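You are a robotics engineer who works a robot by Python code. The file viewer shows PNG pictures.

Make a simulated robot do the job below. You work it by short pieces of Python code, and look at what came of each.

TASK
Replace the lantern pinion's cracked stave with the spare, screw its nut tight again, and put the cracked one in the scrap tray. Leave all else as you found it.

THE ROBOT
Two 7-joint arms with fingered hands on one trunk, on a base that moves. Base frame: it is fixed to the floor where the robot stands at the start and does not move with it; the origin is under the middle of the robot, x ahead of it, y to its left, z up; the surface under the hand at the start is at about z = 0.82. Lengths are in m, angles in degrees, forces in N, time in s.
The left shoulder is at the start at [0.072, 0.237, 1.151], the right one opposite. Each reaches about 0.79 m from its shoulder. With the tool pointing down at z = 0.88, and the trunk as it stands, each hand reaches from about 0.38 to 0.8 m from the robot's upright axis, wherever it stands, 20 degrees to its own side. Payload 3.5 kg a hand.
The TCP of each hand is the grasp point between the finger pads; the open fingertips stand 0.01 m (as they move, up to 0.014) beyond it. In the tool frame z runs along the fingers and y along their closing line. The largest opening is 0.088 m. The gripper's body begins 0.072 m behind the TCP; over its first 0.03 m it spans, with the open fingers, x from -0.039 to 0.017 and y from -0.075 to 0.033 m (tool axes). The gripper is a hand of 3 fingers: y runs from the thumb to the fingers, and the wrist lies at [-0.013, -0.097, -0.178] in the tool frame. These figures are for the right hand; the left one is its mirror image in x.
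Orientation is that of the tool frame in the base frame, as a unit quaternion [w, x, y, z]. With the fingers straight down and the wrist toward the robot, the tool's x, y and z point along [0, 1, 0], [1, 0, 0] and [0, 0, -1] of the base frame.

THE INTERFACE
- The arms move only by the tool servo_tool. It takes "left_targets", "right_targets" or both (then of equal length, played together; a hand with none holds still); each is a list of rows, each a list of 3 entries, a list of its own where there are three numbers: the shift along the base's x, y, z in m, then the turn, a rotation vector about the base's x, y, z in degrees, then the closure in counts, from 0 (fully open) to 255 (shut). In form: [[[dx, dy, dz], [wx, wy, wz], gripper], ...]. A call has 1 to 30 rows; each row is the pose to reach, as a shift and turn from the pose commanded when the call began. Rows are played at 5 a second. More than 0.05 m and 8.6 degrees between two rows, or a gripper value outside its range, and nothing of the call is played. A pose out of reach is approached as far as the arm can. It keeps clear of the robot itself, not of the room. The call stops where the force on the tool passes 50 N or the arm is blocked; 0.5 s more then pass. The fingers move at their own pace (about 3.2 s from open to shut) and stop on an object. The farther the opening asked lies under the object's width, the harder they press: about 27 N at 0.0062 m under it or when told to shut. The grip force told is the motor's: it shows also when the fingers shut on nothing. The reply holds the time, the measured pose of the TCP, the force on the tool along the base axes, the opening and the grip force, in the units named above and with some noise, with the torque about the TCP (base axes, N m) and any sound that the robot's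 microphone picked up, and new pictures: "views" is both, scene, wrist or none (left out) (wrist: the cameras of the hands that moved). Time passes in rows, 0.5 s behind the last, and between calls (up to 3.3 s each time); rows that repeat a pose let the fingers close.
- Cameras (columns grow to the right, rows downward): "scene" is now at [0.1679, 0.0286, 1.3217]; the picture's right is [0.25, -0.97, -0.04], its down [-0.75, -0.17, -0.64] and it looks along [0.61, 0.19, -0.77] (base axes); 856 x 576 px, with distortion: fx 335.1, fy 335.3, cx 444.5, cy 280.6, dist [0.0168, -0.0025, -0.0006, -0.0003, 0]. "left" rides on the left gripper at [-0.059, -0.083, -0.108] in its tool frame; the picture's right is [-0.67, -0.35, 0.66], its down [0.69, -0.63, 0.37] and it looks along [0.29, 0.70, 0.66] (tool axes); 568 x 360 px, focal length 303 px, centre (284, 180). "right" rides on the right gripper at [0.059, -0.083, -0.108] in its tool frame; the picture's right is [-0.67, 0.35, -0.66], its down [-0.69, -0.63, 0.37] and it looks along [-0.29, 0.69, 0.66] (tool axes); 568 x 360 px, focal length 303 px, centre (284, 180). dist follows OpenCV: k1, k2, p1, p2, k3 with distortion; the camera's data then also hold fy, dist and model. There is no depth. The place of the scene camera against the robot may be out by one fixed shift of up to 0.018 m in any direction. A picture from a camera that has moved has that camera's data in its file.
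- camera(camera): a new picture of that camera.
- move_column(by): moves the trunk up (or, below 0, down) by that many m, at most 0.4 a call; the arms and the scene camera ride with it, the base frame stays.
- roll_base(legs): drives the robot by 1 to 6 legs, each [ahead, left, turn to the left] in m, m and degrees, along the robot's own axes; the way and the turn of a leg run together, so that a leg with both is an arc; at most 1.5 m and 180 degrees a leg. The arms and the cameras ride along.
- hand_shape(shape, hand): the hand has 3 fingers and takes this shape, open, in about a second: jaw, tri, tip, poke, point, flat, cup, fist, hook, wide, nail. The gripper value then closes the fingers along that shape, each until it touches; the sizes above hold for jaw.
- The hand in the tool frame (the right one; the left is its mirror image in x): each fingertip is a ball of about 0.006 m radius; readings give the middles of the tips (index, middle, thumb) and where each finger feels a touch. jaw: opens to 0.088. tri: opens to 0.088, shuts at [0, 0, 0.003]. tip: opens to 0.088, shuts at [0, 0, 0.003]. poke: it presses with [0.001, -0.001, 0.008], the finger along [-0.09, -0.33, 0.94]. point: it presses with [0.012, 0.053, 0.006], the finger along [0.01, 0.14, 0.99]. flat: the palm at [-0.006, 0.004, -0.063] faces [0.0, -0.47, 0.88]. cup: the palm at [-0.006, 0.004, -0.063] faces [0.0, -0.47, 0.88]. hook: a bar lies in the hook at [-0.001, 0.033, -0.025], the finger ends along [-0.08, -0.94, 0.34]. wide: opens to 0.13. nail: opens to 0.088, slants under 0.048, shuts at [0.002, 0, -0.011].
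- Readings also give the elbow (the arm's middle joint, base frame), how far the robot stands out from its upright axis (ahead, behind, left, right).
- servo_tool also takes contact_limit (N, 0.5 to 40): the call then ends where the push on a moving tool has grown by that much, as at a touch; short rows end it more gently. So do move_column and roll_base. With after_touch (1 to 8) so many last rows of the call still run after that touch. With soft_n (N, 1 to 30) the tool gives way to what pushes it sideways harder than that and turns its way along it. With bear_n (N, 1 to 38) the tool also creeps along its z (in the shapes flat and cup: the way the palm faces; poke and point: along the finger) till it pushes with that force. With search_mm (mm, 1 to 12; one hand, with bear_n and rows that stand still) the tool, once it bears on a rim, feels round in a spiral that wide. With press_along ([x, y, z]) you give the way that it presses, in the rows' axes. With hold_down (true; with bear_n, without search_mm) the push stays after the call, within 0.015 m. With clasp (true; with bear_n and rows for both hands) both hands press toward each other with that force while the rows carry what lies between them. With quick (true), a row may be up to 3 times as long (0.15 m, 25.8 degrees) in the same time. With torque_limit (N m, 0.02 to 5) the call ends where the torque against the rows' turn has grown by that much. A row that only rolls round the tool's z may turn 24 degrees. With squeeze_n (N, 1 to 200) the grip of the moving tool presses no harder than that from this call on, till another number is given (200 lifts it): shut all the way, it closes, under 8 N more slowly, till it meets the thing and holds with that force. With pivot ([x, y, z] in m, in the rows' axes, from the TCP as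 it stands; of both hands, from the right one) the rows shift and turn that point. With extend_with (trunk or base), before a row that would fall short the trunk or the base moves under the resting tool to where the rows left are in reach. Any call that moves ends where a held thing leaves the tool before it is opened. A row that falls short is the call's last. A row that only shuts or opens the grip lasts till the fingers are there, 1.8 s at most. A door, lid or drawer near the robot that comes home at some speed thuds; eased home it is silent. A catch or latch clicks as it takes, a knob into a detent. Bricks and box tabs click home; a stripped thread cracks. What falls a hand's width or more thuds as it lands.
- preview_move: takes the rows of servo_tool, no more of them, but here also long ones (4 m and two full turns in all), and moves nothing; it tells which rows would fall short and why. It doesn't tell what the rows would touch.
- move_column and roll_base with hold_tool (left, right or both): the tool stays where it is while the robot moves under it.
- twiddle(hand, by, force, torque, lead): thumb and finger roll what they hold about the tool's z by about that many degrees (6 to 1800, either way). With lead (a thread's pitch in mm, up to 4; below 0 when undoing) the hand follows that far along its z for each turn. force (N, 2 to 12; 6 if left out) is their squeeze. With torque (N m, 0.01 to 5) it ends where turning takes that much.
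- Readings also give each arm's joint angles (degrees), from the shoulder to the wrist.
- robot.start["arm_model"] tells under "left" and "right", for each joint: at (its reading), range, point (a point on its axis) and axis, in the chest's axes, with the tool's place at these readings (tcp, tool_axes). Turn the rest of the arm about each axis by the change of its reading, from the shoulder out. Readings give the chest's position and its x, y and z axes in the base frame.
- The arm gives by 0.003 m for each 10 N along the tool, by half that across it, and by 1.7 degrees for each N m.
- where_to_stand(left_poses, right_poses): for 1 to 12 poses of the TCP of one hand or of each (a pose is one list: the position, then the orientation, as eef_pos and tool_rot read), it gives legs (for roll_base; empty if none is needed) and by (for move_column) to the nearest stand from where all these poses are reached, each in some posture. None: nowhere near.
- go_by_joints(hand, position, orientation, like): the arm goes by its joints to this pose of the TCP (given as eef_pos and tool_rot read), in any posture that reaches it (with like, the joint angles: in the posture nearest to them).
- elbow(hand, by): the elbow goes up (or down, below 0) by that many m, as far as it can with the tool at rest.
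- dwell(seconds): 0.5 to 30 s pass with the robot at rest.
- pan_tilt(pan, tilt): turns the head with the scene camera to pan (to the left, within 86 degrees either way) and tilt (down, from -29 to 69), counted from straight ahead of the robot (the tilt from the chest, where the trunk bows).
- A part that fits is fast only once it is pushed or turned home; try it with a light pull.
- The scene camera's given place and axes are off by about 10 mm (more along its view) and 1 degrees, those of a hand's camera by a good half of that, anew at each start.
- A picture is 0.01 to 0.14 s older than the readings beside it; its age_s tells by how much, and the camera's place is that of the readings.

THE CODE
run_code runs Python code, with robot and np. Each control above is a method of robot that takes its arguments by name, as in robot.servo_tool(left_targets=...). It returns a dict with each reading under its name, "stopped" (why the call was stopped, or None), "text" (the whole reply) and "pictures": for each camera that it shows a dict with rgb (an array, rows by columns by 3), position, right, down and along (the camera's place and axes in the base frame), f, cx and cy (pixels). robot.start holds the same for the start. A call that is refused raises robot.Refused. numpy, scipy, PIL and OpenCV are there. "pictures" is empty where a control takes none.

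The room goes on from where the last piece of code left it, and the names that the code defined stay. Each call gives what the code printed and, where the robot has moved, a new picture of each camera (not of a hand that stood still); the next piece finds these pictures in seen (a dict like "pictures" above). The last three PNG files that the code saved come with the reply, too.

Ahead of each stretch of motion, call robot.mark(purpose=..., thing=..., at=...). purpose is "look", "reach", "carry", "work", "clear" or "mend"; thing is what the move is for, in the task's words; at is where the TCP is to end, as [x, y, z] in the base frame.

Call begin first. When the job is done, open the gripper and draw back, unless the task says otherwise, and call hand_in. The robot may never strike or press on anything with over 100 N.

Request:
begin()

```text
The code runs in /workdir/runs/start0.
clock: 0.0
left_eef_pos: [0.4322, 0.2623, 1.0943]
left_tool_rot: [-0.001, 0.707, 0.708, -0.001]
left_force: [0.9, 1.4, 0.0]
left_moment: [0.02, 0.01, -0.04]
left_grip_width: 0.0876
left_grip_force: 0.0
left_shape: jaw
left_fingertips: [[-0.0047, 0.0493, 0.0013], [0.0083, 0.0501, 0.0035], [0.0001, -0.0498, 0.001]]
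left_joint angles: [68.0, 89.8, -31.5, 132.5, 111.7, -102.7, 94.1]
left_elbow: [0.1868, 0.5111, 1.2041]
right_eef_pos: [0.5057, -0.0555, 1.119]
right_tool_rot: [-0.001, 0.707, 0.707, -0.001]
right_force: [-0.1, -0.1, 0.3]
right_moment: [0.02, -0.01, -0.03]
right_grip_width: 0.0877
right_grip_force: 0.1
right_shape: jaw
right_fingertips: [[0.0051, 0.0491, 0.0015], [-0.0088, 0.0501, 0.0029], [0.0005, -0.0501, 0.0011]]
right_joint angles: [115.9, 53.2, -78.5, 107.7, -132.5, 99.6, -128.9]
right_elbow: [0.3242, -0.3459, 1.2891]
trunk travel left (down, up): [-0.223, 0.231]
robot x, y, heading: [0.0012, 0.0036, 0.0]
stands out: [0.57, 0.23, 0.576, 0.402]
chest position: [0.0158, 0.0004, 1.146]
chest axes: [[0.9894, -0.0001, -0.1451], [0.0, 1.0, -0.0009], [0.1451, 0.0009, 0.9894]]
head pan, tilt: [14.7, 42.3]
at 0 s; pictures: scene, right, left
```

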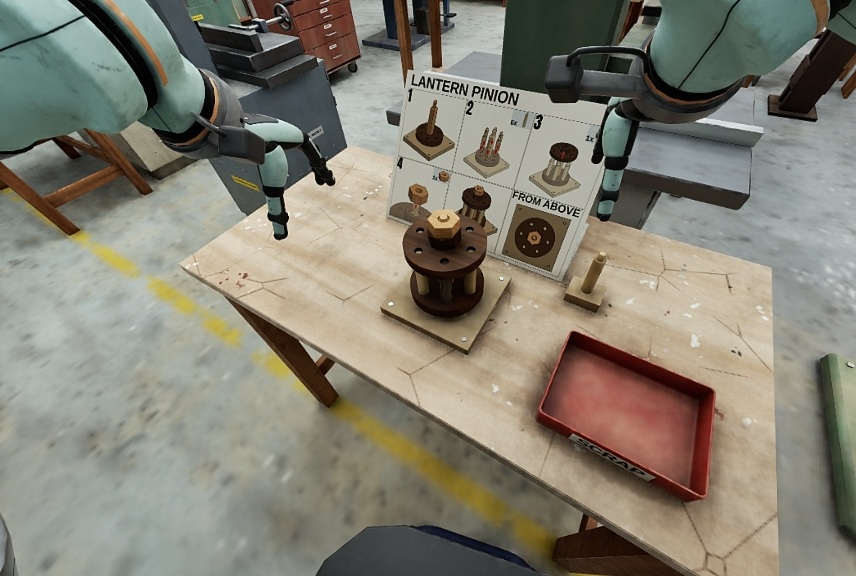

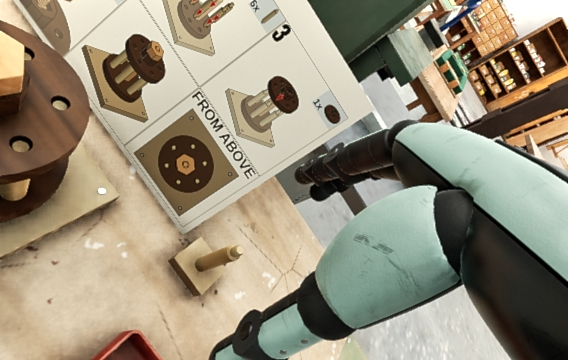

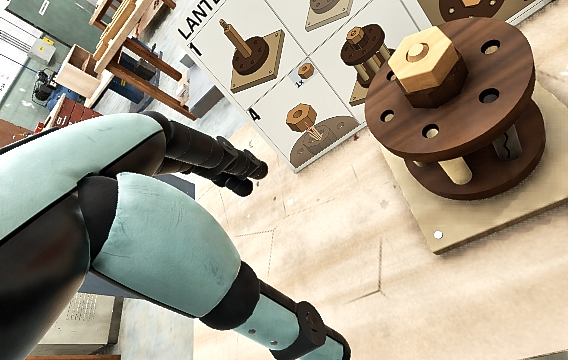

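```python
import cv2, json
from PIL import Image
print(robot.start.keys())
for k,v in robot.start['pictures'].items():
    print(k,{a:b for a,b in v.items() if a!='rgb'})
P0=robot.start['pictures']
def crop(p,x0,y0,x1,y1,s,name):
    im=Image.fromarray(np.asarray(p['rgb']).astype(np.uint8)).crop((x0,y0,x1,y1)).resize((int((x1-x0)*s),int((y1-y0)*s)),Image.BICUBIC)
    im.save(name)
crop(P0['scene'],370,60,630,360,4,'a.png')
crop(P0['left'],340,0,568,260,4,'b.png')
crop(P0['right'],0,0,380,320,3,'c.png')
print(robot.start['arm_model'])
```

```text
dict_keys(['stopped', 'text', 'clock', 'left_eef_pos', 'left_tool_rot', 'left_force', 'left_moment', 'left_grip_width', 'left_grip_force', 'left_shape', 'left_fingertips', 'left_joint angles', 'left_elbow', 'right_eef_pos', 'right_tool_rot', 'right_force', 'right_moment', 'right_grip_width', 'right_grip_force', 'right_shape', 'right_fingertips', 'right_joint angles', 'right_elbow', 'trunk travel left (down, up)', 'robot x, y, heading', 'stands out', 'chest position', 'chest axes', 'head pan, tilt', 'pictures', 'arm_model'])
scene {'position': array([0.1679, 0.0286, 1.3217]), 'right': array([ 0.2512, -0.9673, -0.036 ]), 'down': array([-0.7512, -0.1714, -0.6375]), 'along': array([ 0.6104,  0.1872, -0.7696]), 'f': 335.1, 'cx': 444.5, 'cy': 280.6, 'fy': 335.3, 'dist': array([ 0.0168, -0.0025, -0.0006, -0.0003,  0.    ]), 'model': 'radial', 'age_s': 0.08}
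right {'position': array([0.4241, 0.0053, 1.2277]), 'right': array([ 0.3493, -0.6687,  0.6563]), 'down': array([-0.6306, -0.6858, -0.3632]), 'along': array([ 0.6931, -0.287 , -0.6613]), 'f': 303.3, 'cx': 284.0, 'cy': 180.0, 'age_s': 0.072}
left {'position': array([0.3488, 0.2039, 1.2033]), 'right': array([-0.3491, -0.6702, -0.655 ]), 'down': array([-0.631 ,  0.6848, -0.3644]), 'along': array([ 0.6928,  0.2862, -0.6619]), 'f': 303.3, 'cx': 284.0, 'cy': 180.0, 'age_s': 0.099}
{'left': {'at': [67.99, 89.81, -31.55, 132.46, 111.74, -102.72, 94.07], 'range': [[-66.0, 170.0], [-23.0, 147.0], [-147.0, 147.0], [2.0, 144.0], [-164.0, 164.0], [-164.0, 164.0], [-172.0, 172.0]], 'point': [[0.0364, 0.172, 0.001], [0.0548, 0.2357, 0.013], [0.0797, 0.3211, 0.029], [0.1605, 0.5107, 0.0816], [0.2172, 0.444, 0.1207], [0.2929, 0.273, 0.1738], [0.3321, 0.2731, 0.1352]], 'axis': [[0.001, -0.9551, -0.2963], [0.3721, -0.2747, 0.8866], [-0.2763, -0.9447, -0.1767], [0.5605, -0.009, -0.8281], [-0.3894, 0.8796, -0.2731], [-0.9624, 0.0603, -0.2648], [-0.7127, -0.001, 0.7014]], 'slides': [False, False, False, False, False, False, False], 'tcp': [0.4149, 0.2605, 0.0121], 'tool_axes': [[-0.0012, 1.0, 0.0002], [0.9891, 0.0012, 0.1471], [0.1471, 0.0004, -0.9891]]}, 'right': {'at': [115.87, 53.16, -78.48, 107.72, -132.55, 99.61, -128.89], 'range': [[-66.0, 170.0], [-23.0, 147.0], [-147.0, 147.0], [2.0, 144.0], [-164.0, 164.0], [-164.0, 164.0], [-172.0, 172.0]], 'point': [[0.0364, -0.174, 0.0007], [0.0542, -0.233, 0.028], [0.1199, -0.2743, 0.0743], [0.2855, -0.3451, 0.1876], [0.3265, -0.2601, 0.2046], [0.3632, -0.0692, 0.2075], [0.4024, -0.0691, 0.1689]], 'axis': [[-0.0008, -0.9556, 0.2947], [0.4389, -0.2651, -0.8585], [0.7267, -0.4572, 0.5127], [-0.5356, 0.0902, 0.8396], [0.1886, 0.982, 0.0148], [-0.1172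, 0.5444, -0.8306], [0.7122, 0.001, -0.702]], 'slides': [False, False, False, False, False, False, False], 'tcp': [0.485, -0.0563, 0.0457], 'tool_axes': [[-0.0005, 1.0, 0.0009], [0.9892, 0.0004, 0.1463], [0.1463, 0.001, -0.9892]]}}
at 0 s; pictures: a.png, b.png, c.png
```

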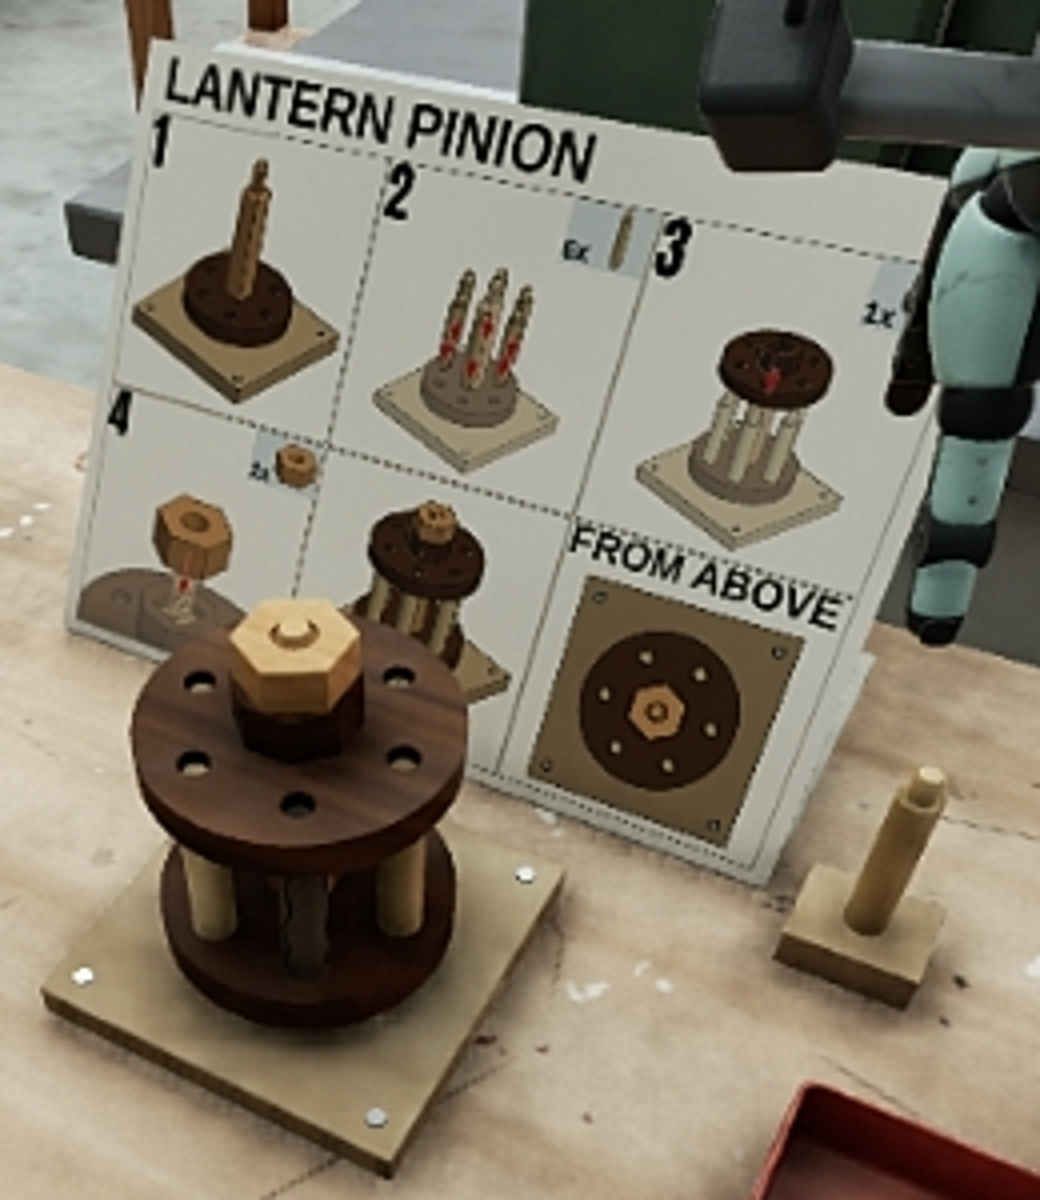

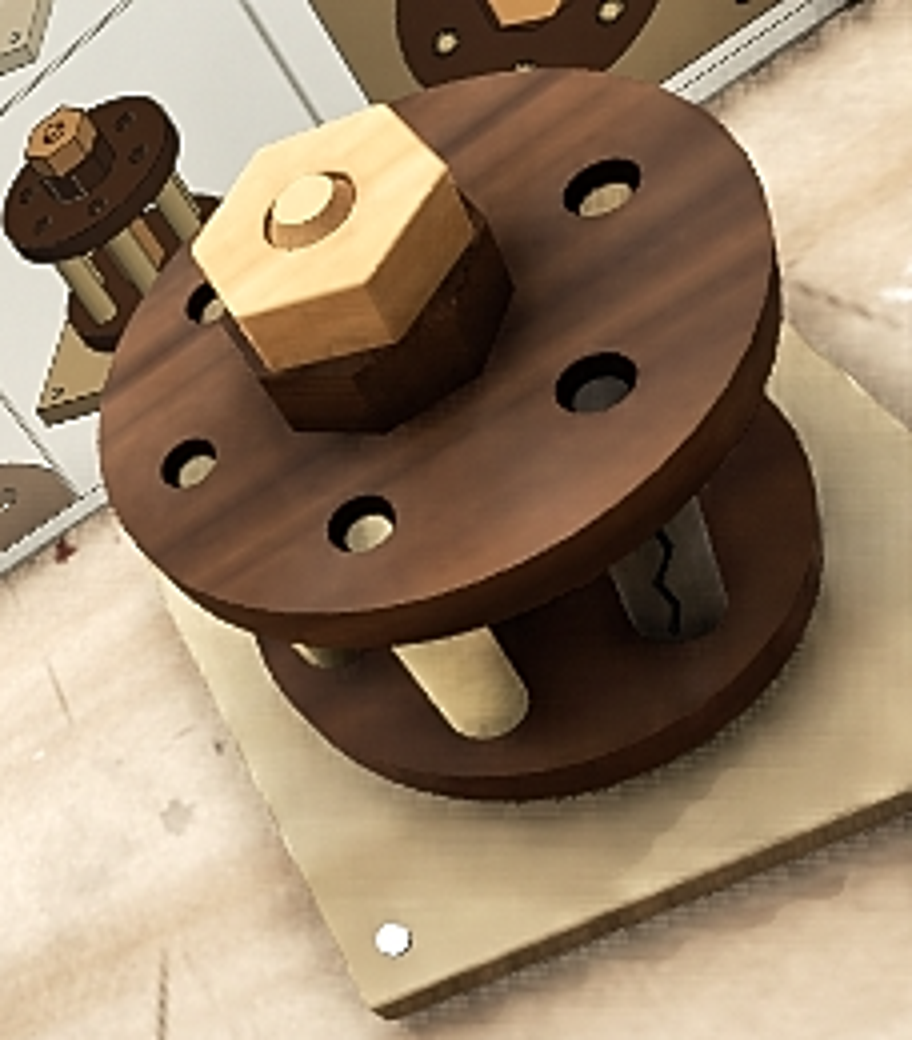

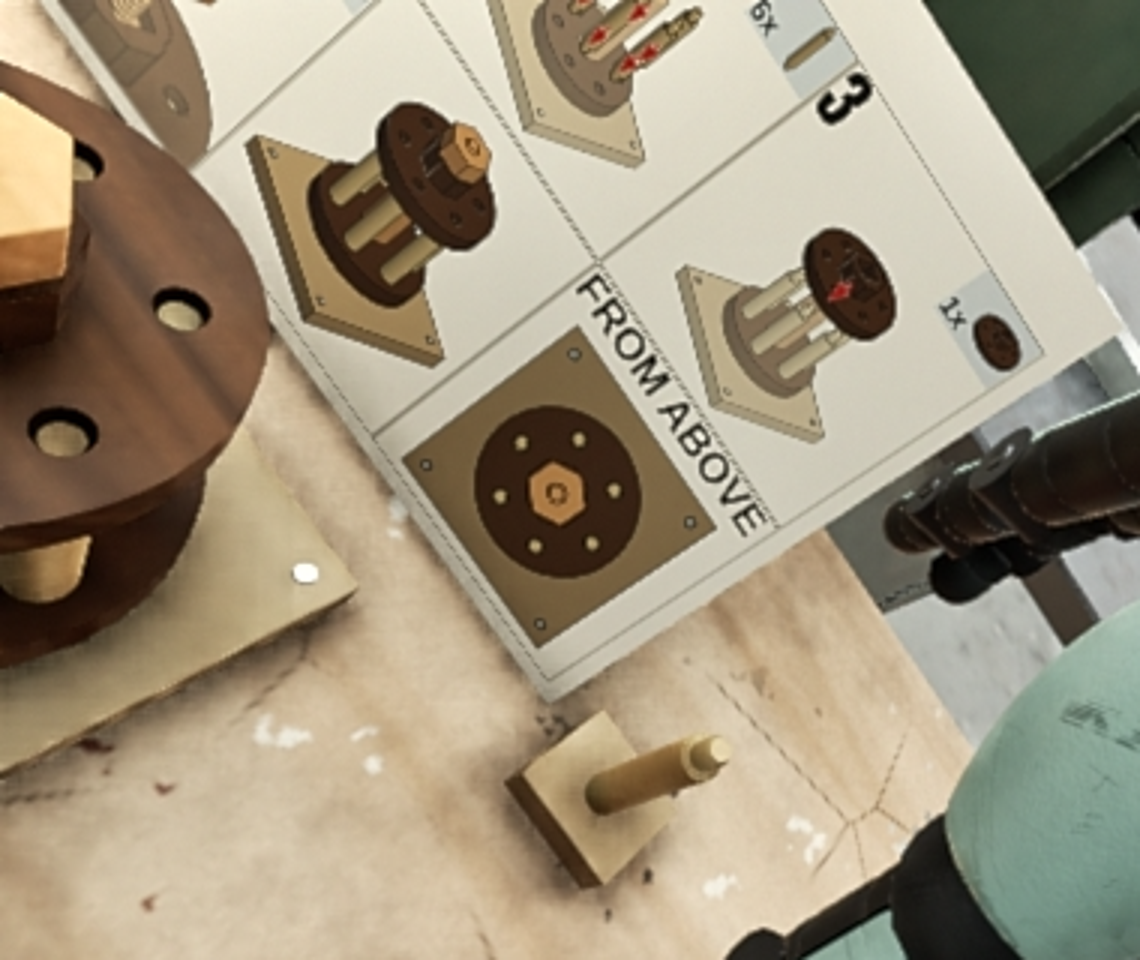

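```python
def grab(cam,n=6):
    ims=[];ps=[]
    for i in range(n):
        r=robot.camera(camera=cam); p=r['pictures'][cam]; ims.append(np.asarray(p['rgb']).astype(float)); ps.append(p)
    q=dict(ps[-1]); q['rgb']=np.mean(ims,0)
    for k in ['position','right','down','along']:
        q[k]=np.mean([p[k] for p in ps],0)
    return q
A={c:grab(c) for c in ['scene','left','right']}
for c in A: print(c,{a:b for a,b in A[c].items() if a!='rgb'})
def cropg(p,x0,y0,x1,y1,s,name,step=10,pts=None,gam=1.0):
    a=np.asarray(p['rgb']).astype(float)
    a=255*(a/255)**gam
    M=np.array([[s,0,-x0*s],[0,s,-y0*s]],float)
    im=cv2.warpAffine(np.clip(a,0,255).astype(np.float32),M,(int((x1-x0)*s),int((y1-y0)*s)),flags=cv2.INTER_CUBIC)
    im=np.ascontiguousarray(np.clip(im,0,255).astype(np.uint8))
    if step:
        for x in range(int(np.ceil(x0/step))*step,int(x1),step):
            X=int(round((x-x0)*s)); cv2.line(im,(X,0),(X,8),(0,255,255),1); cv2.putText(im,str(x),(X-10,20),cv2.FONT_HERSHEY_SIMPLEX,0.35,(0,255,255),1)
        for y in range(int(np.ceil(y0/step))*step,int(y1),step):
            Y=int(round((y-y0)*s)); cv2.line(im,(0,Y),(8,Y),(0,255,255),1); cv2.putText(im,str(y),(10,Y+4),cv2.FONT_HERSHEY_SIMPLEX,0.35,(0,255,255),1)
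        for x in range(int(np.ceil(x0/step))*step,int(x1),step):
            for y in range(int(np.ceil(y0/step))*step,int(y1),step):
                cv2.circle(im,(int(round((x-x0)*s)),int(round((y-y0)*s))),1,(0,255,255),-1)
    if pts is not None:
        for u in pts:
            cv2.circle(im,(int(round((u[0]-x0)*s)),int(round((u[1]-y0)*s))),2,(255,0,255),-1)
    Image.fromarray(im).save(name)
cropg(A['scene'],375,200,520,360,7,'a.png',gam=0.7)
cropg(A['left'],355,5,568,260,5,'b.png',gam=0.8)
cropg(A['right'],0,20,260,310,4,'c.png')
```

```text
scene {'position': array([0.1679, 0.0286, 1.3217]), 'right': array([ 0.2512, -0.9673, -0.036 ]), 'down': array([-0.7512, -0.1714, -0.6375]), 'along': array([ 0.6104,  0.1872, -0.7696]), 'f': 335.1, 'cx': 444.5, 'cy': 280.6, 'fy': 335.3, 'dist': array([ 0.0168, -0.0025, -0.0006, -0.0003,  0.    ]), 'model': 'radial', 'age_s': 0.08}
left {'position': array([0.3488, 0.2039, 1.2033]), 'right': array([-0.3491, -0.6702, -0.655 ]), 'down': array([-0.631 ,  0.6848, -0.3644]), 'along': array([ 0.6928,  0.2862, -0.6619]), 'f': 303.3, 'cx': 284.0, 'cy': 180.0, 'age_s': 0.099}
right {'position': array([0.4241, 0.0053, 1.2277]), 'right': array([ 0.3493, -0.6687,  0.6563]), 'down': array([-0.6306, -0.6858, -0.3632]), 'along': array([ 0.6931, -0.287 , -0.6613]), 'f': 303.3, 'cx': 284.0, 'cy': 180.0, 'age_s': 0.072}
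at 0 s; pictures: a.png, b.png, c.png
```

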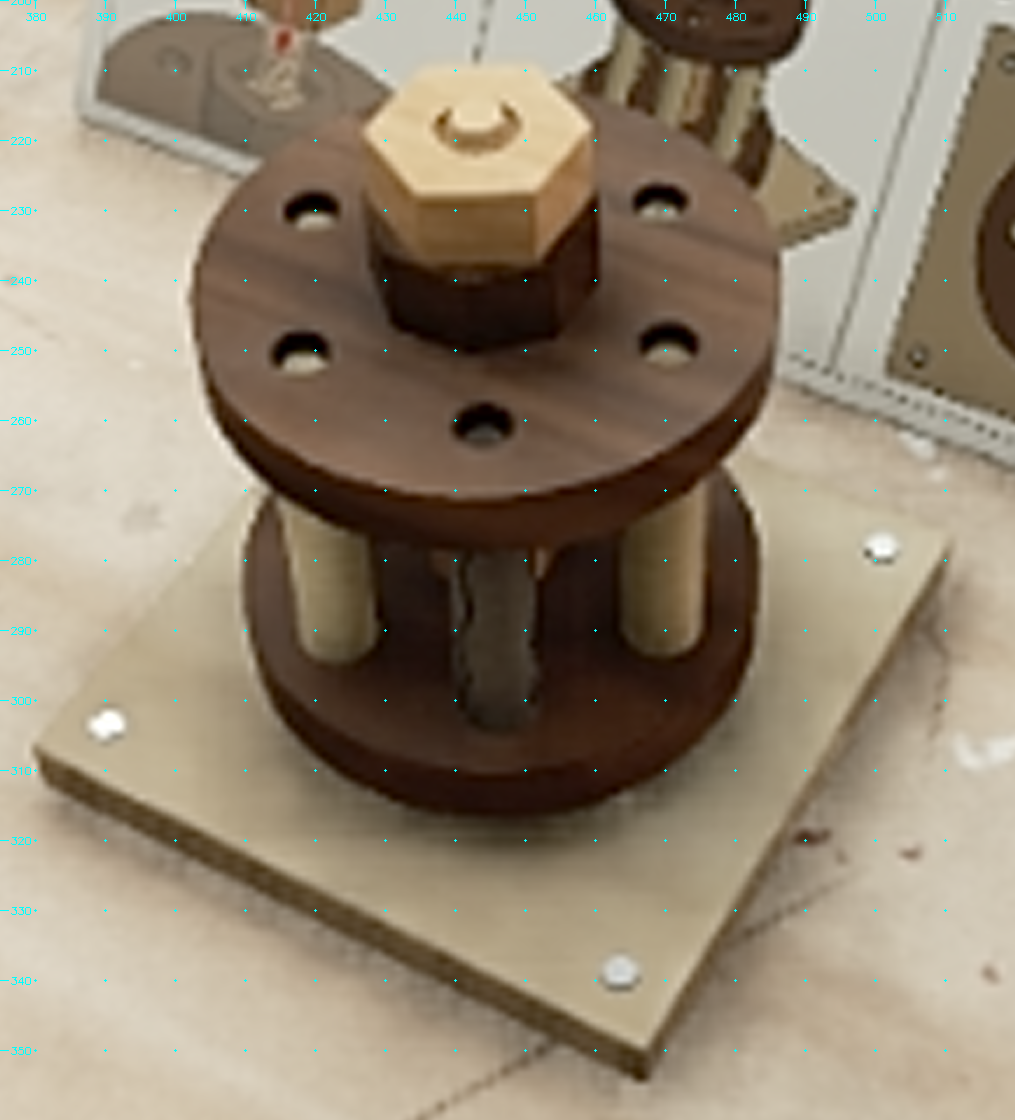

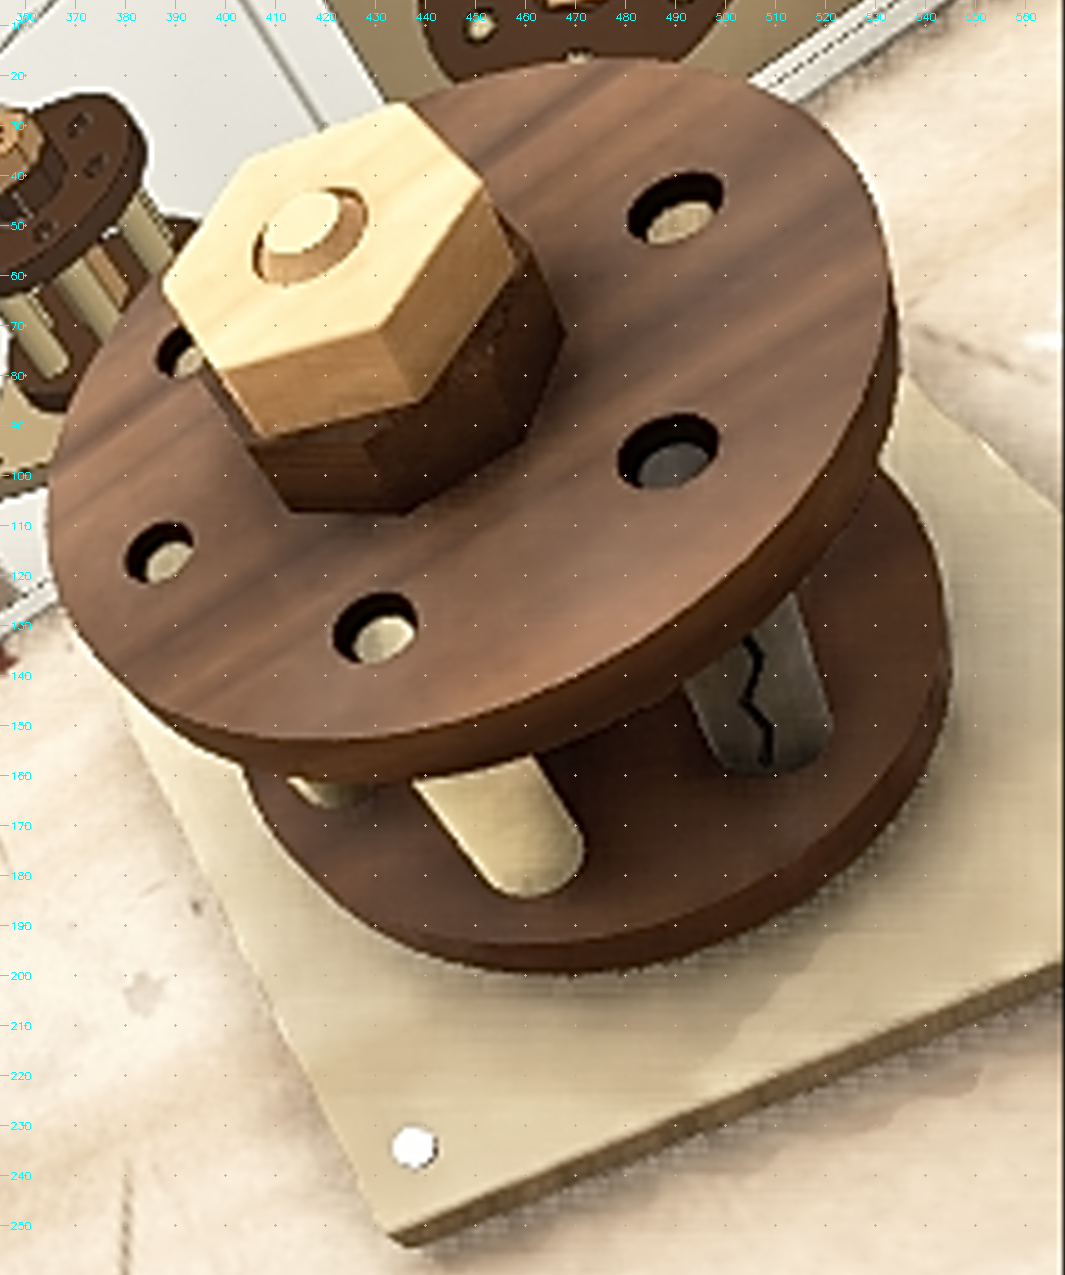

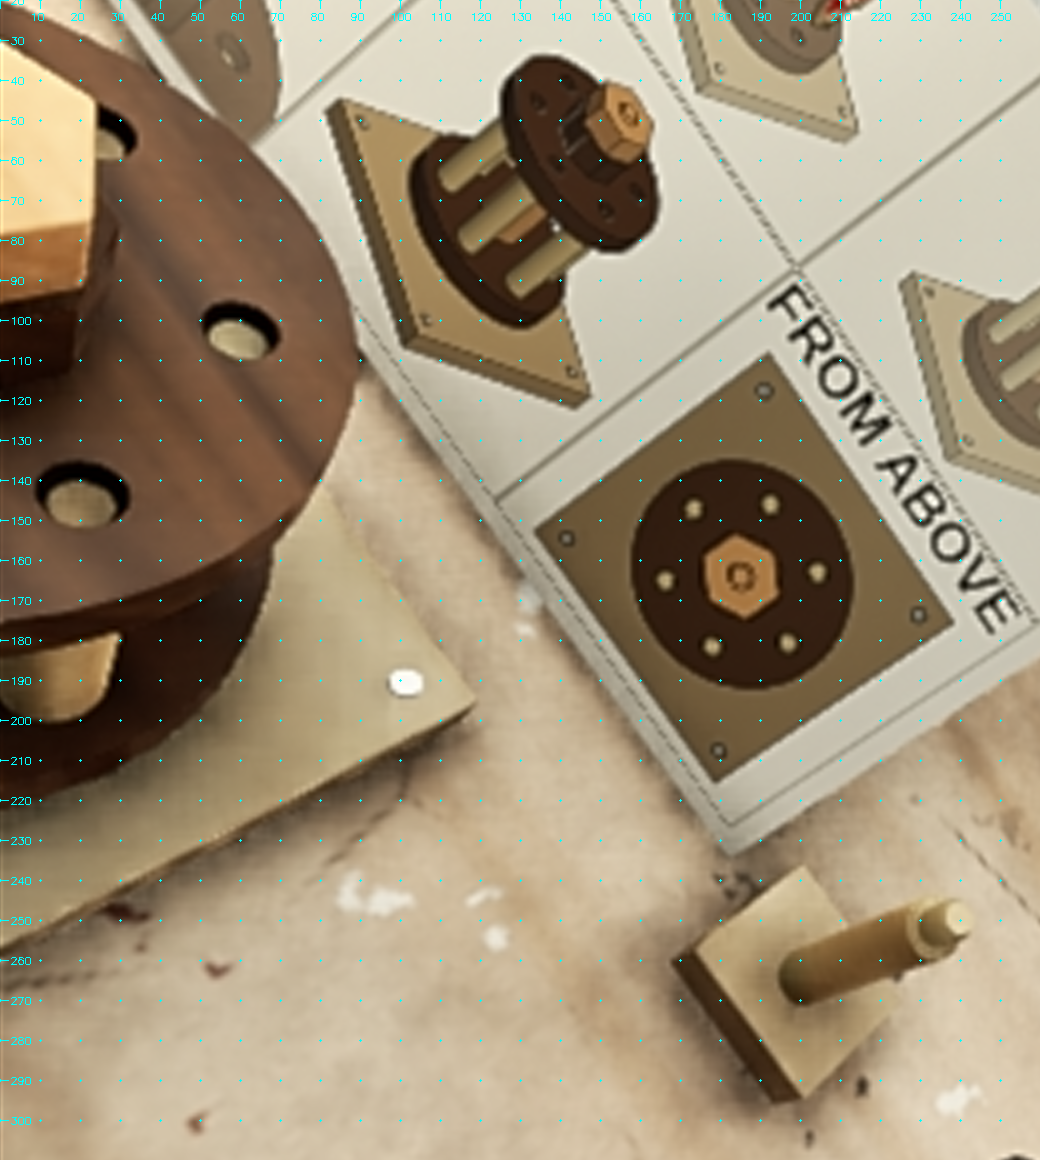

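```python
from scipy.spatial.transform import Rotation as Rot
from scipy.optimize import least_squares
np.set_printoptions(precision=4,suppress=True,linewidth=150)
def camR(p): 
    R=np.array([p['right'],p['down'],p['along']],float); U,_,Vt=np.linalg.svd(R); return U@Vt
def proj(p,X,corr=None):
    X=np.atleast_2d(X); R=camR(p); c=(X-p['position'])@R.T
    if corr is not None:
        c=Rot.from_rotvec(corr[3:]).apply(c-corr[:3])
    x=c[:,0]/c[:,2]; y=c[:,1]/c[:,2]
    if 'dist' in p:
        k1,k2,p1,p2,k3=p['dist']; r2=x*x+y*y; g=1+k1*r2+k2*r2*r2+k3*r2**3
        x,y=x*g+2*p1*x*y+p2*(r2+2*x*x), y*g+p1*(r2+2*y*y)+2*p2*x*y
    return np.c_[p['f']*x+p['cx'],p.get('fy',p['f'])*y+p['cy']]
def ray(p,u,corr=None):
    if 'dist' in p:
        K=np.array([[p['f'],0,p['cx']],[0,p['fy'],p['cy']],[0,0,1]])
        x,y=cv2.undistortPoints(np.array([[u]],float),K,np.array(p['dist']))[0,0]
    else: x,y=(u[0]-p['cx'])/p['f'],(u[1]-p['cy'])/p['f']
    d=np.array([x,y,1.]); o=np.zeros(3)
    if corr is not None:
        d=Rot.from_rotvec(corr[3:]).inv().apply(d); o=corr[:3]
    R=camR(p); d=R.T@d
    return p['position']+R.T@o,d/np.linalg.norm(d)
def onz(p,u,z,corr=None):
    o,d=ray(p,u,corr); return o+d*(z-o[2])/d[2]
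def tri(rs):
    M=np.zeros((3,3));b=np.zeros(3)
    for o,d in rs:
        Q=np.eye(3)-np.outer(d,d); M+=Q;b+=Q@o
    X=np.linalg.solve(M,b); return X,[np.linalg.norm(np.cross(X-o,d)) for o,d in rs]
S=lambda X,Y:(375+X/7,200+Y/7); L=lambda X,Y:(355+X/5,5+Y/5); Rr=lambda X,Y:(X/4,20+Y/4)
obs={'H0':{'scene':S(483,424),'left':L(668,451)},
'H1':{'scene':S(668,342),'left':L(676,208),'right':Rr(83,495)},
'H2':{'scene':S(659,201),'right':Rr(240,331)},
'H4':{'scene':S(312,209),'left':L(160,553)},
'H5':{'scene':S(301,352),'left':L(375,628)},
'N0':{'scene':S(362,131),'left':L(217,372)},
'N1':{'scene':S(416,196),'left':L(378,329)},
'N2':{'scene':S(535,192),'left':L(483,182)},
'N3':{'scene':S(594,125),'left':L(405,101),'right':Rr(93,220)},
'N4':{'scene':S(537,65),'left':L(250,157),'right':Rr(97,100)},
'N5':{'scene':S(422,67),'left':L(162,284)},
'Sl':{'scene':S(107,723),'left':L(414,1147)},
'Sr':{'scene':S(882,546),'right':Rr(406,682)},
'Cl':{'scene':S(33,747),'left':L(394,1236)},
'Cr':{'scene':S(951,537),'right':Rr(475,703)},
'Sp':{'scene':(602.3,253.3),'right':Rr(955,917)},
}
for k,o in obs.items():
    X,e=tri([ray(A[c],u) for c,u in o.items()]); print(k,X,np.array(e))
cropg(A['scene'],550,235,630,325,11,'a.png',gam=0.9)
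cropg(A['right'],160,220,260,305,11,'b.png')
cropg(A['scene'],395,90,600,290,6,'c.png',step=0)
```

```text
H0 [0.4903 0.1235 0.9696] [0.0056 0.0056]
H1 [0.5261 0.0898 0.9658] [0.0067 0.0056 0.0018]
H2 [0.584  0.108  0.9452] [0.0003 0.0003]
H4 [0.5499 0.1801 0.9659] [0.0056 0.0056]
H5 [0.5048 0.1679 0.9662] [0.0053 0.0053]
N0 [0.5287 0.1586 1.0108] [0.006 0.006]
N1 [0.5114 0.1419 1.011 ] [0.006 0.006]
N2 [0.5159 0.1186 1.0127] [0.0061 0.0061]
N3 [0.5447 0.1111 1.0081] [0.0072 0.0059 0.0017]
N4 [0.562  0.128  1.0079] [0.0074 0.0059 0.0016]
N5 [0.5503 0.152  1.012 ] [0.0064 0.0064]
Sl [0.4887 0.2303 0.8277] [0.0033 0.0033]
Sr [0.6048 0.0433 0.8098] [0.0022 0.0022]
Cl [0.4766 0.2469 0.8271] [0.0025 0.0025]
Cr [0.6151 0.0247 0.8068] [0.0024 0.0024]
Sp [ 0.6055 -0.116   0.917 ] [0.0052 0.0052]
at 0 s; pictures: a.png, b.png, c.png
```

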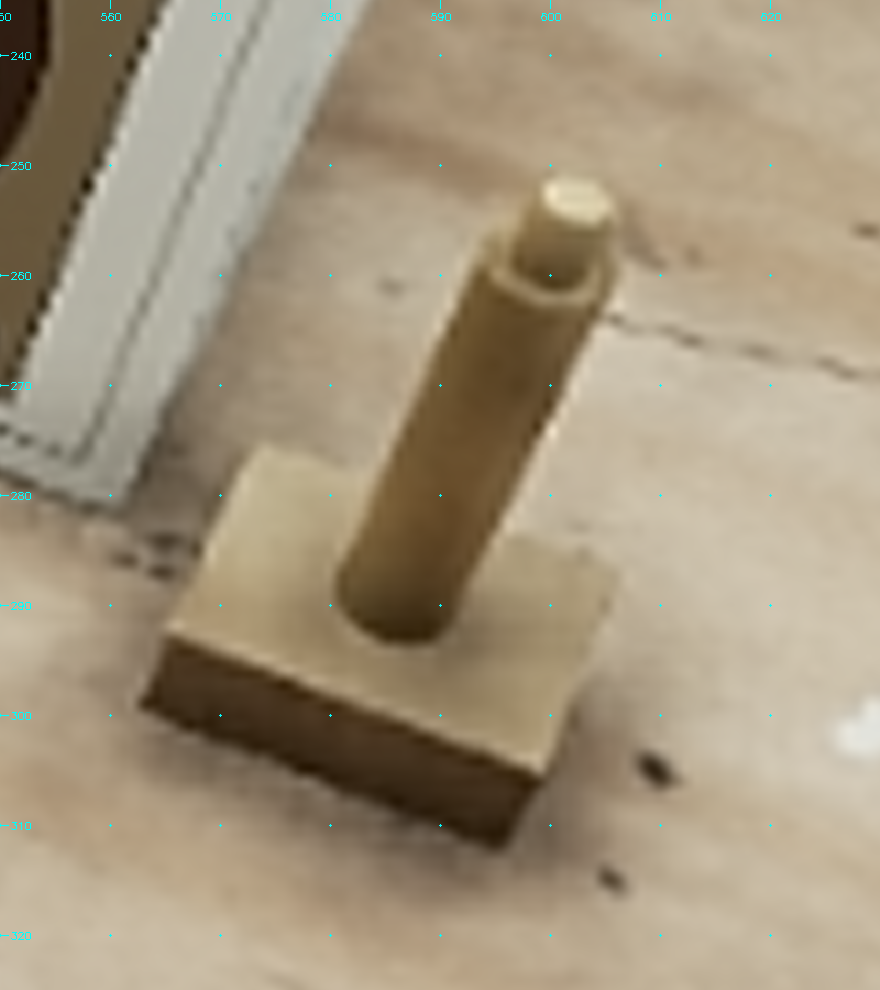

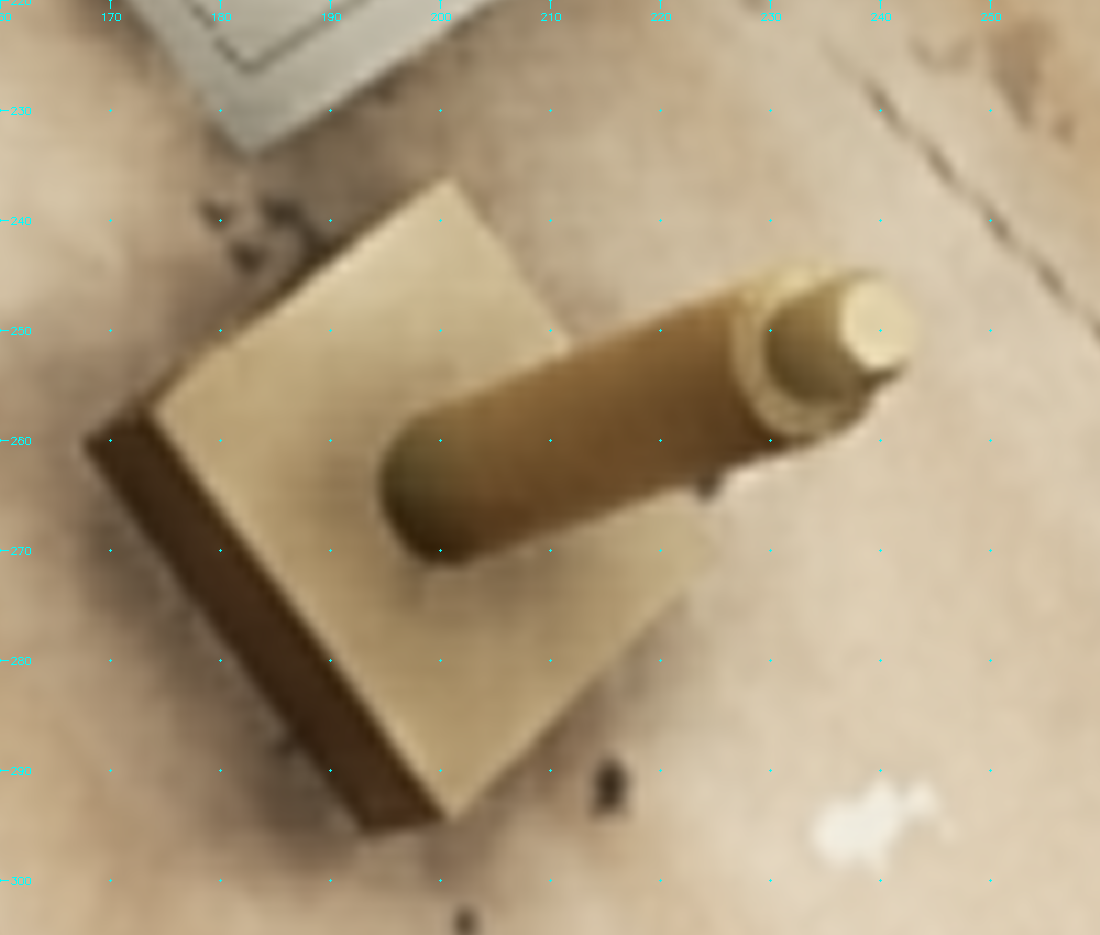

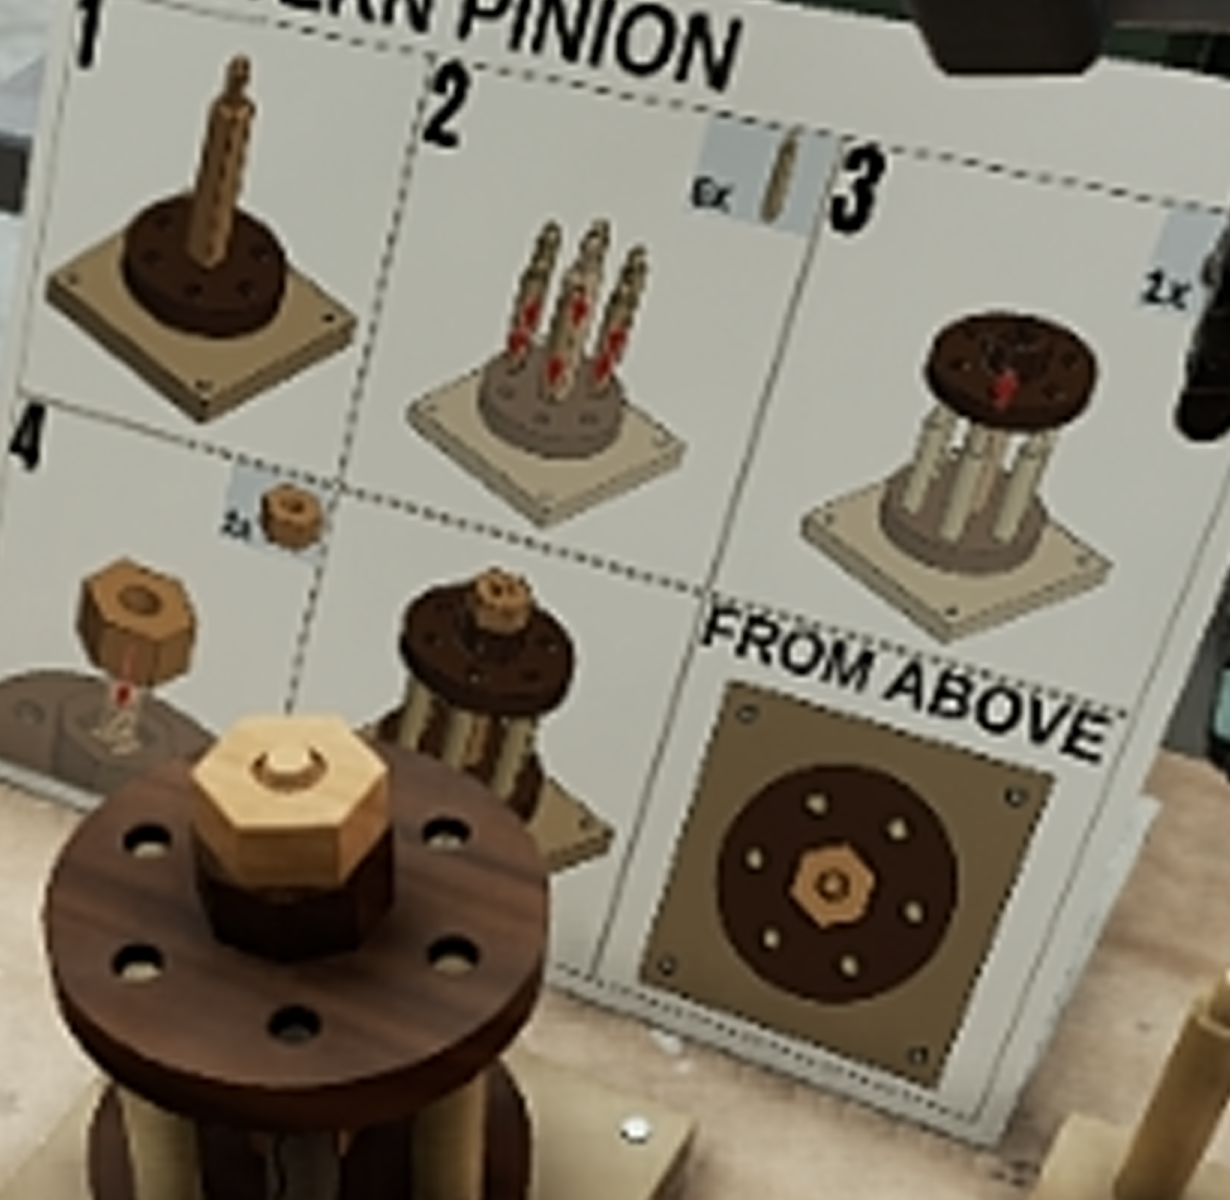

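```python
def q2R(q): return Rot.from_quat([q[1],q[2],q[3],q[0]])
def R2q(R): x=R.as_quat(); return [float(x[3]),float(x[0]),float(x[1]),float(x[2])]
st=robot.start
def tips(st,h): return np.array(st[h+'_eef_pos'])+q2R(st[h+'_tool_rot']).apply(np.array(st[h+'_fingertips']))
def panel(p,cx,cy,w,s,pts=None,rad=None,gam=0.6):
    x0,y0=int(cx-w/2),int(cy-w/2)
    cropg(p,x0,y0,x0+w,y0+w,s,'/tmp/t.jpg',gam=gam,pts=pts)
    im=np.array(Image.open('/tmp/t.jpg'))
    if rad is not None:
        for u,r in zip(pts,rad): cv2.circle(im,(int(round((u[0]-x0)*s)),int(round((u[1]-y0)*s))),int(round(r*s)),(255,0,255),1)
    return im
ims=[]
for cam,h,idx in [('scene','left',[0,1]),('scene','left',[2]),('scene','right',[0,1]),('scene','right',[2]),('left','left',[0,1]),('right','right',[0,1])]:
    T=tips(st,h)[idx]; u=proj(A[cam],T); r=0.006*A[cam]['f']/((T-A[cam]['position'])@A[cam]['along']); print(cam,h,u,r)
    ims.append(panel(A[cam],*u.mean(0),60,8,u,r))
Image.fromarray(np.vstack([np.hstack(ims[:3]),np.hstack(ims[3:])])).save('a.png')
```

```text
scene left [[334.1952 174.802 ]
 [325.4103 174.7993]] [4.8989 4.8446]
scene left [[286.9507 227.0378]] [5.7388]
scene right [[605.604  149.7026]
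 [618.3393 151.5787]] [5.3102 5.323 ]
scene right [[615.0895 203.9832]] [6.3487]
left left [[267.1667 168.7829]
 [255.396  184.1453]] [10.0862  9.7765]
right right [[301.7101 173.0108]
 [315.4637 188.6463]] [10.136  9.829]
at 0 s; pictures: a.png
```

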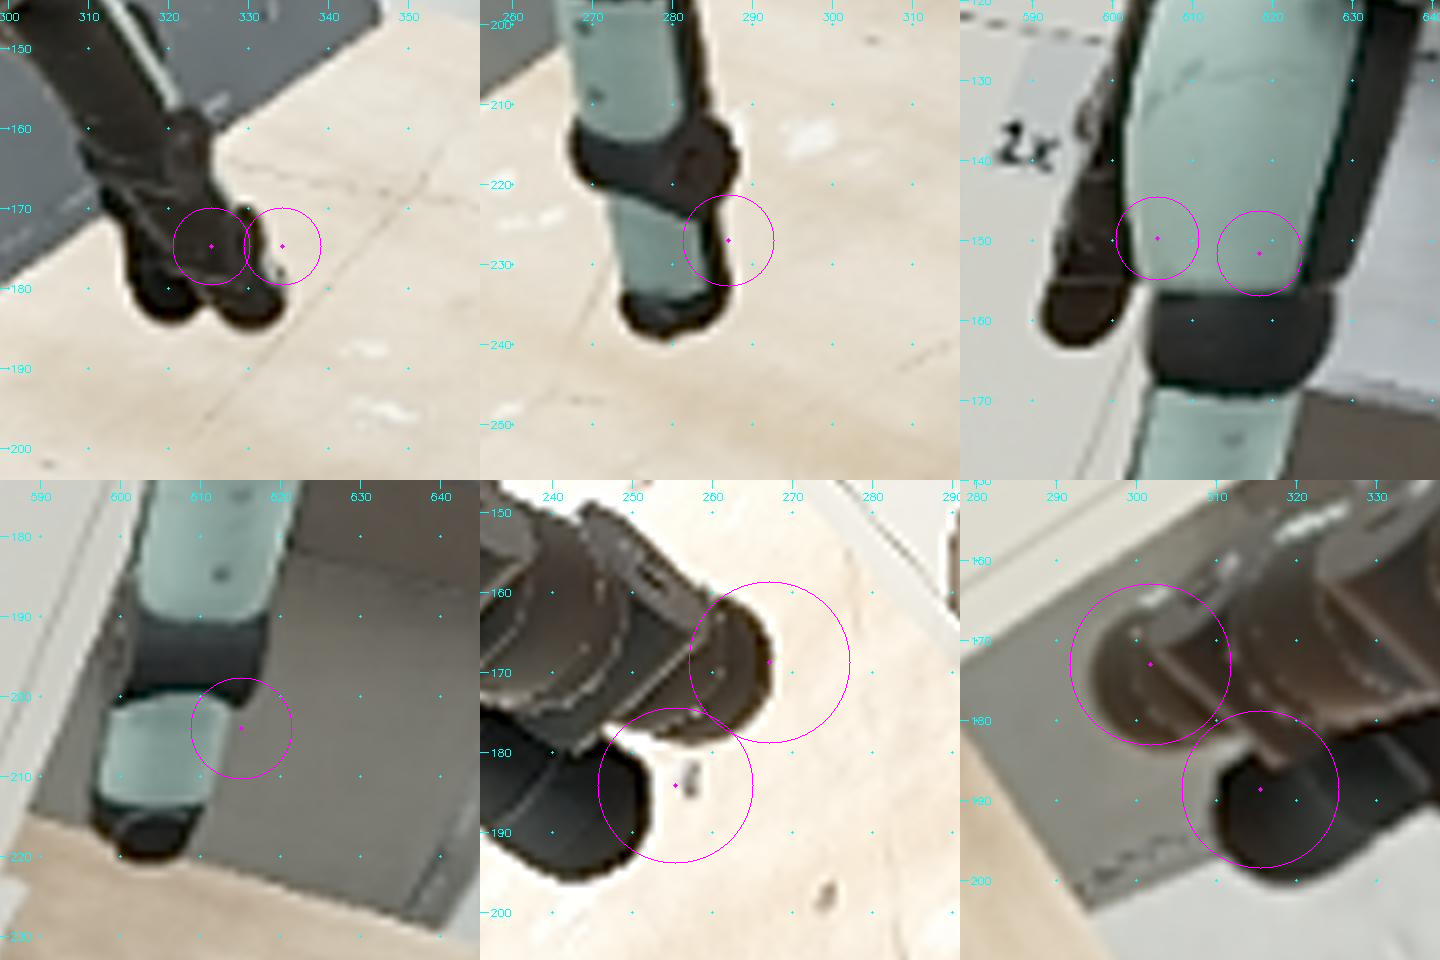

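```python
tipobs=[('scene','left',0,(329.8,180.5)),('scene','left',1,(320,180)),('scene','left',2,(280,233)),('scene','right',0,(596,158.5)),('scene','right',2,(604.7,214.3)),
('left','left',0,(258.3,169.6)),('left','left',1,(243,187)),('right','right',0,(303.8,174.5)),('right','right',1,(319,191.2))]
S2=lambda X,Y:(550+X/11,235+Y/11); R2=lambda X,Y:(160+X/11,220+Y/11)
obs['Sp']={'scene':S2(578,201),'right':R2(877,323)}
obs['Sh']={'scene':S2(551,262),'right':R2(808,348)}
obs['Sb']={'scene':S2(396,603),'right':R2(445,490)}
obs['B0']={'scene':S2(168,630),'right':R2(146,404)}
obs['B1']={'scene':S2(546,778),'right':R2(452,821)}
obs['B2']={'scene':S2(261,443),'right':R2(448,176)}
obs['T0']={'scene':S2(139,705),'right':R2(83,440)}
obs['T1']={'scene':S2(502,852),'right':R2(366,836)}
obs['T2']={'scene':S2(655,769),'right':R2(610,787)}
obs['T3']={'scene':S2(612,879),'right':R2(465,922)}
obs['T4']={'scene':S(910,853),'right':Rr(218,970)}
obs['T5']={'scene':S(990,973),'right':Rr(197,1123)}
obs['T6']={'scene':S(810,836),'right':Rr(124,912)}
obs['Sn']={'scene':S(619,971)}; obs['Cn']={'scene':S(647,1048)}
# generic observation list: (picture, camname, pointfunc name, uv, sigma)
OBS=[(A[c],c,k,u,0.5) for k,o in obs.items() for c,u in o.items()]
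OBS+=[(A[c],c,tips(st,h)[i],u,1.0 if c=='scene' else 1.5) for c,h,i,u in tipobs]
par=dict(cx=.535,cy=.135,zd=.965,rh=.046,ah=195.,zn=1.01,rn=.025,an=105.,zp=.83,rs=.1,rc=.12,ap=118.,zs=.831,sx=.6,sy=-.116,sz=.93,szh=.92,zb=.84,zt=.82)
for k in ['B0','B1','B2','T2','T3','T4','T5','T6']:
    X=onz(A['right'],obs[k]['right'],.83); par[k+'x']=X[0]; par[k+'y']=X[1]
def pol(g,r,a,z): return np.array([g['cx']+r*np.cos(np.radians(a)),g['cy']+r*np.sin(np.radians(a)),z])
def point(g,k):
    if callable(k): return k(g)
    if not isinstance(k,str): return k
    if k[0]=='H': return pol(g,g['rh'],g['ah']+60*int(k[1]),g['zd'])
    if k[0]=='N': return pol(g,g['rn'],g['an']+60*int(k[1]),g['zn'])
    if k in('Sl','Sn','Sr'): return pol(g,g['rs'],g['ap']+90*'lnr'.index(k[1]),g['zs'])
    if k in('Cl','Cn','Cr'): return pol(g,g['rc'],g['ap']+90*'lnr'.index(k[1]),g['zp'])
    if k=='Sp': return np.array([g['sx'],g['sy'],g['sz']])
    if k=='Sh': return np.array([g['sx'],g['sy'],g['szh']])
    if k=='Sb': return np.array([g['sx'],g['sy'],g['zb']])
    if k[0]=='B': return np.array([g[k+'x'],g[k+'y'],g['zb']])
    if k in('T0','T1'): return np.array([g['B'+k[1]+'x'],g['B'+k[1]+'y'],g['zt']])
    if k[0]=='T': return np.array([g[k+'x'],g[k+'y'],g['zt']])
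cams=['scene','left','right']
PRI=[]
def BA(OBS,par,verbose=True):
    names=list(par)
    def un(x): return dict(zip(names,x[18:])),{c:x[6*i:6*i+6] for i,c in enumerate(cams)}
    def res(x):
        g,C=un(x); r=[]
        for p,c,k,u,s in OBS: r+=list((proj(p,point(g,k),C[c])[0]-u)/s)
        r+=list(C['scene'][:3]/.012)+list(C['scene'][3:]/.015)
        for c in cams[1:]: r+=list(C[c][:3]/.004)+list(C[c][3:]/.008)
        for k,v,s in PRI: r.append(((k(g) if callable(k) else g[k])-v)/s)
        return np.array(r)
    x0=np.r_[np.zeros(18),[par[n] for n in names]]
    s=least_squares(res,x0,x_scale='jac',loss='soft_l1',f_scale=2); g,C=un(s.x)
    sd=np.sqrt(np.diag(np.linalg.pinv(s.jac.T@s.jac)))[18:]
    if verbose:
        print({n:(round(float(g[n]),4),round(float(e),4)) for n,e in zip(names,sd) if n[0] not in 'BT'}); print(C)
        for p,c,k,u,sg in OBS:
            e=proj(p,point(g,k),C[c])[0]-u
            if np.abs(e).max()>2*sg: print('big',c,k,u,e)
        print('rms',np.sqrt(np.mean(s.fun**2)))
    return g,C
G,C=BA(OBS,par)
```

```text
{'cx': (0.5387, 0.0026), 'cy': (0.1307, 0.0008), 'zd': (0.9699, 0.003), 'rh': (0.0458, 0.0004), 'ah': (195.0197, 0.2888), 'zn': (1.0116, 0.0026), 'rn': (0.0241, 0.0002), 'an': (104.5607, 0.3815), 'zp': (0.8388, 0.0043), 'rs': (0.1059, 0.001), 'rc': (0.1256, 0.0011), 'ap': (120.1785, 0.2673), 'zs': (0.8425, 0.0043), 'sx': (0.5981, 0.0031), 'sy': (-0.1124, 0.0019), 'sz': (0.9366, 0.0037), 'szh': (0.9239, 0.0038), 'zb': (0.843, 0.0045), 'zt': (0.8224, 0.0047)}
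{'scene': array([ 0.0141, -0.0058, -0.0034, -0.0037,  0.0115,  0.0106]), 'left': array([ 0.0056, -0.0005,  0.0043, -0.0048, -0.0011,  0.0013]), 'right': array([-0.0011, -0.0004,  0.0043, -0.0036,  0.0015,  0.0009])}
rms 0.4768387104266158
at 0 s; pictures: none, as the robot has not moved
```

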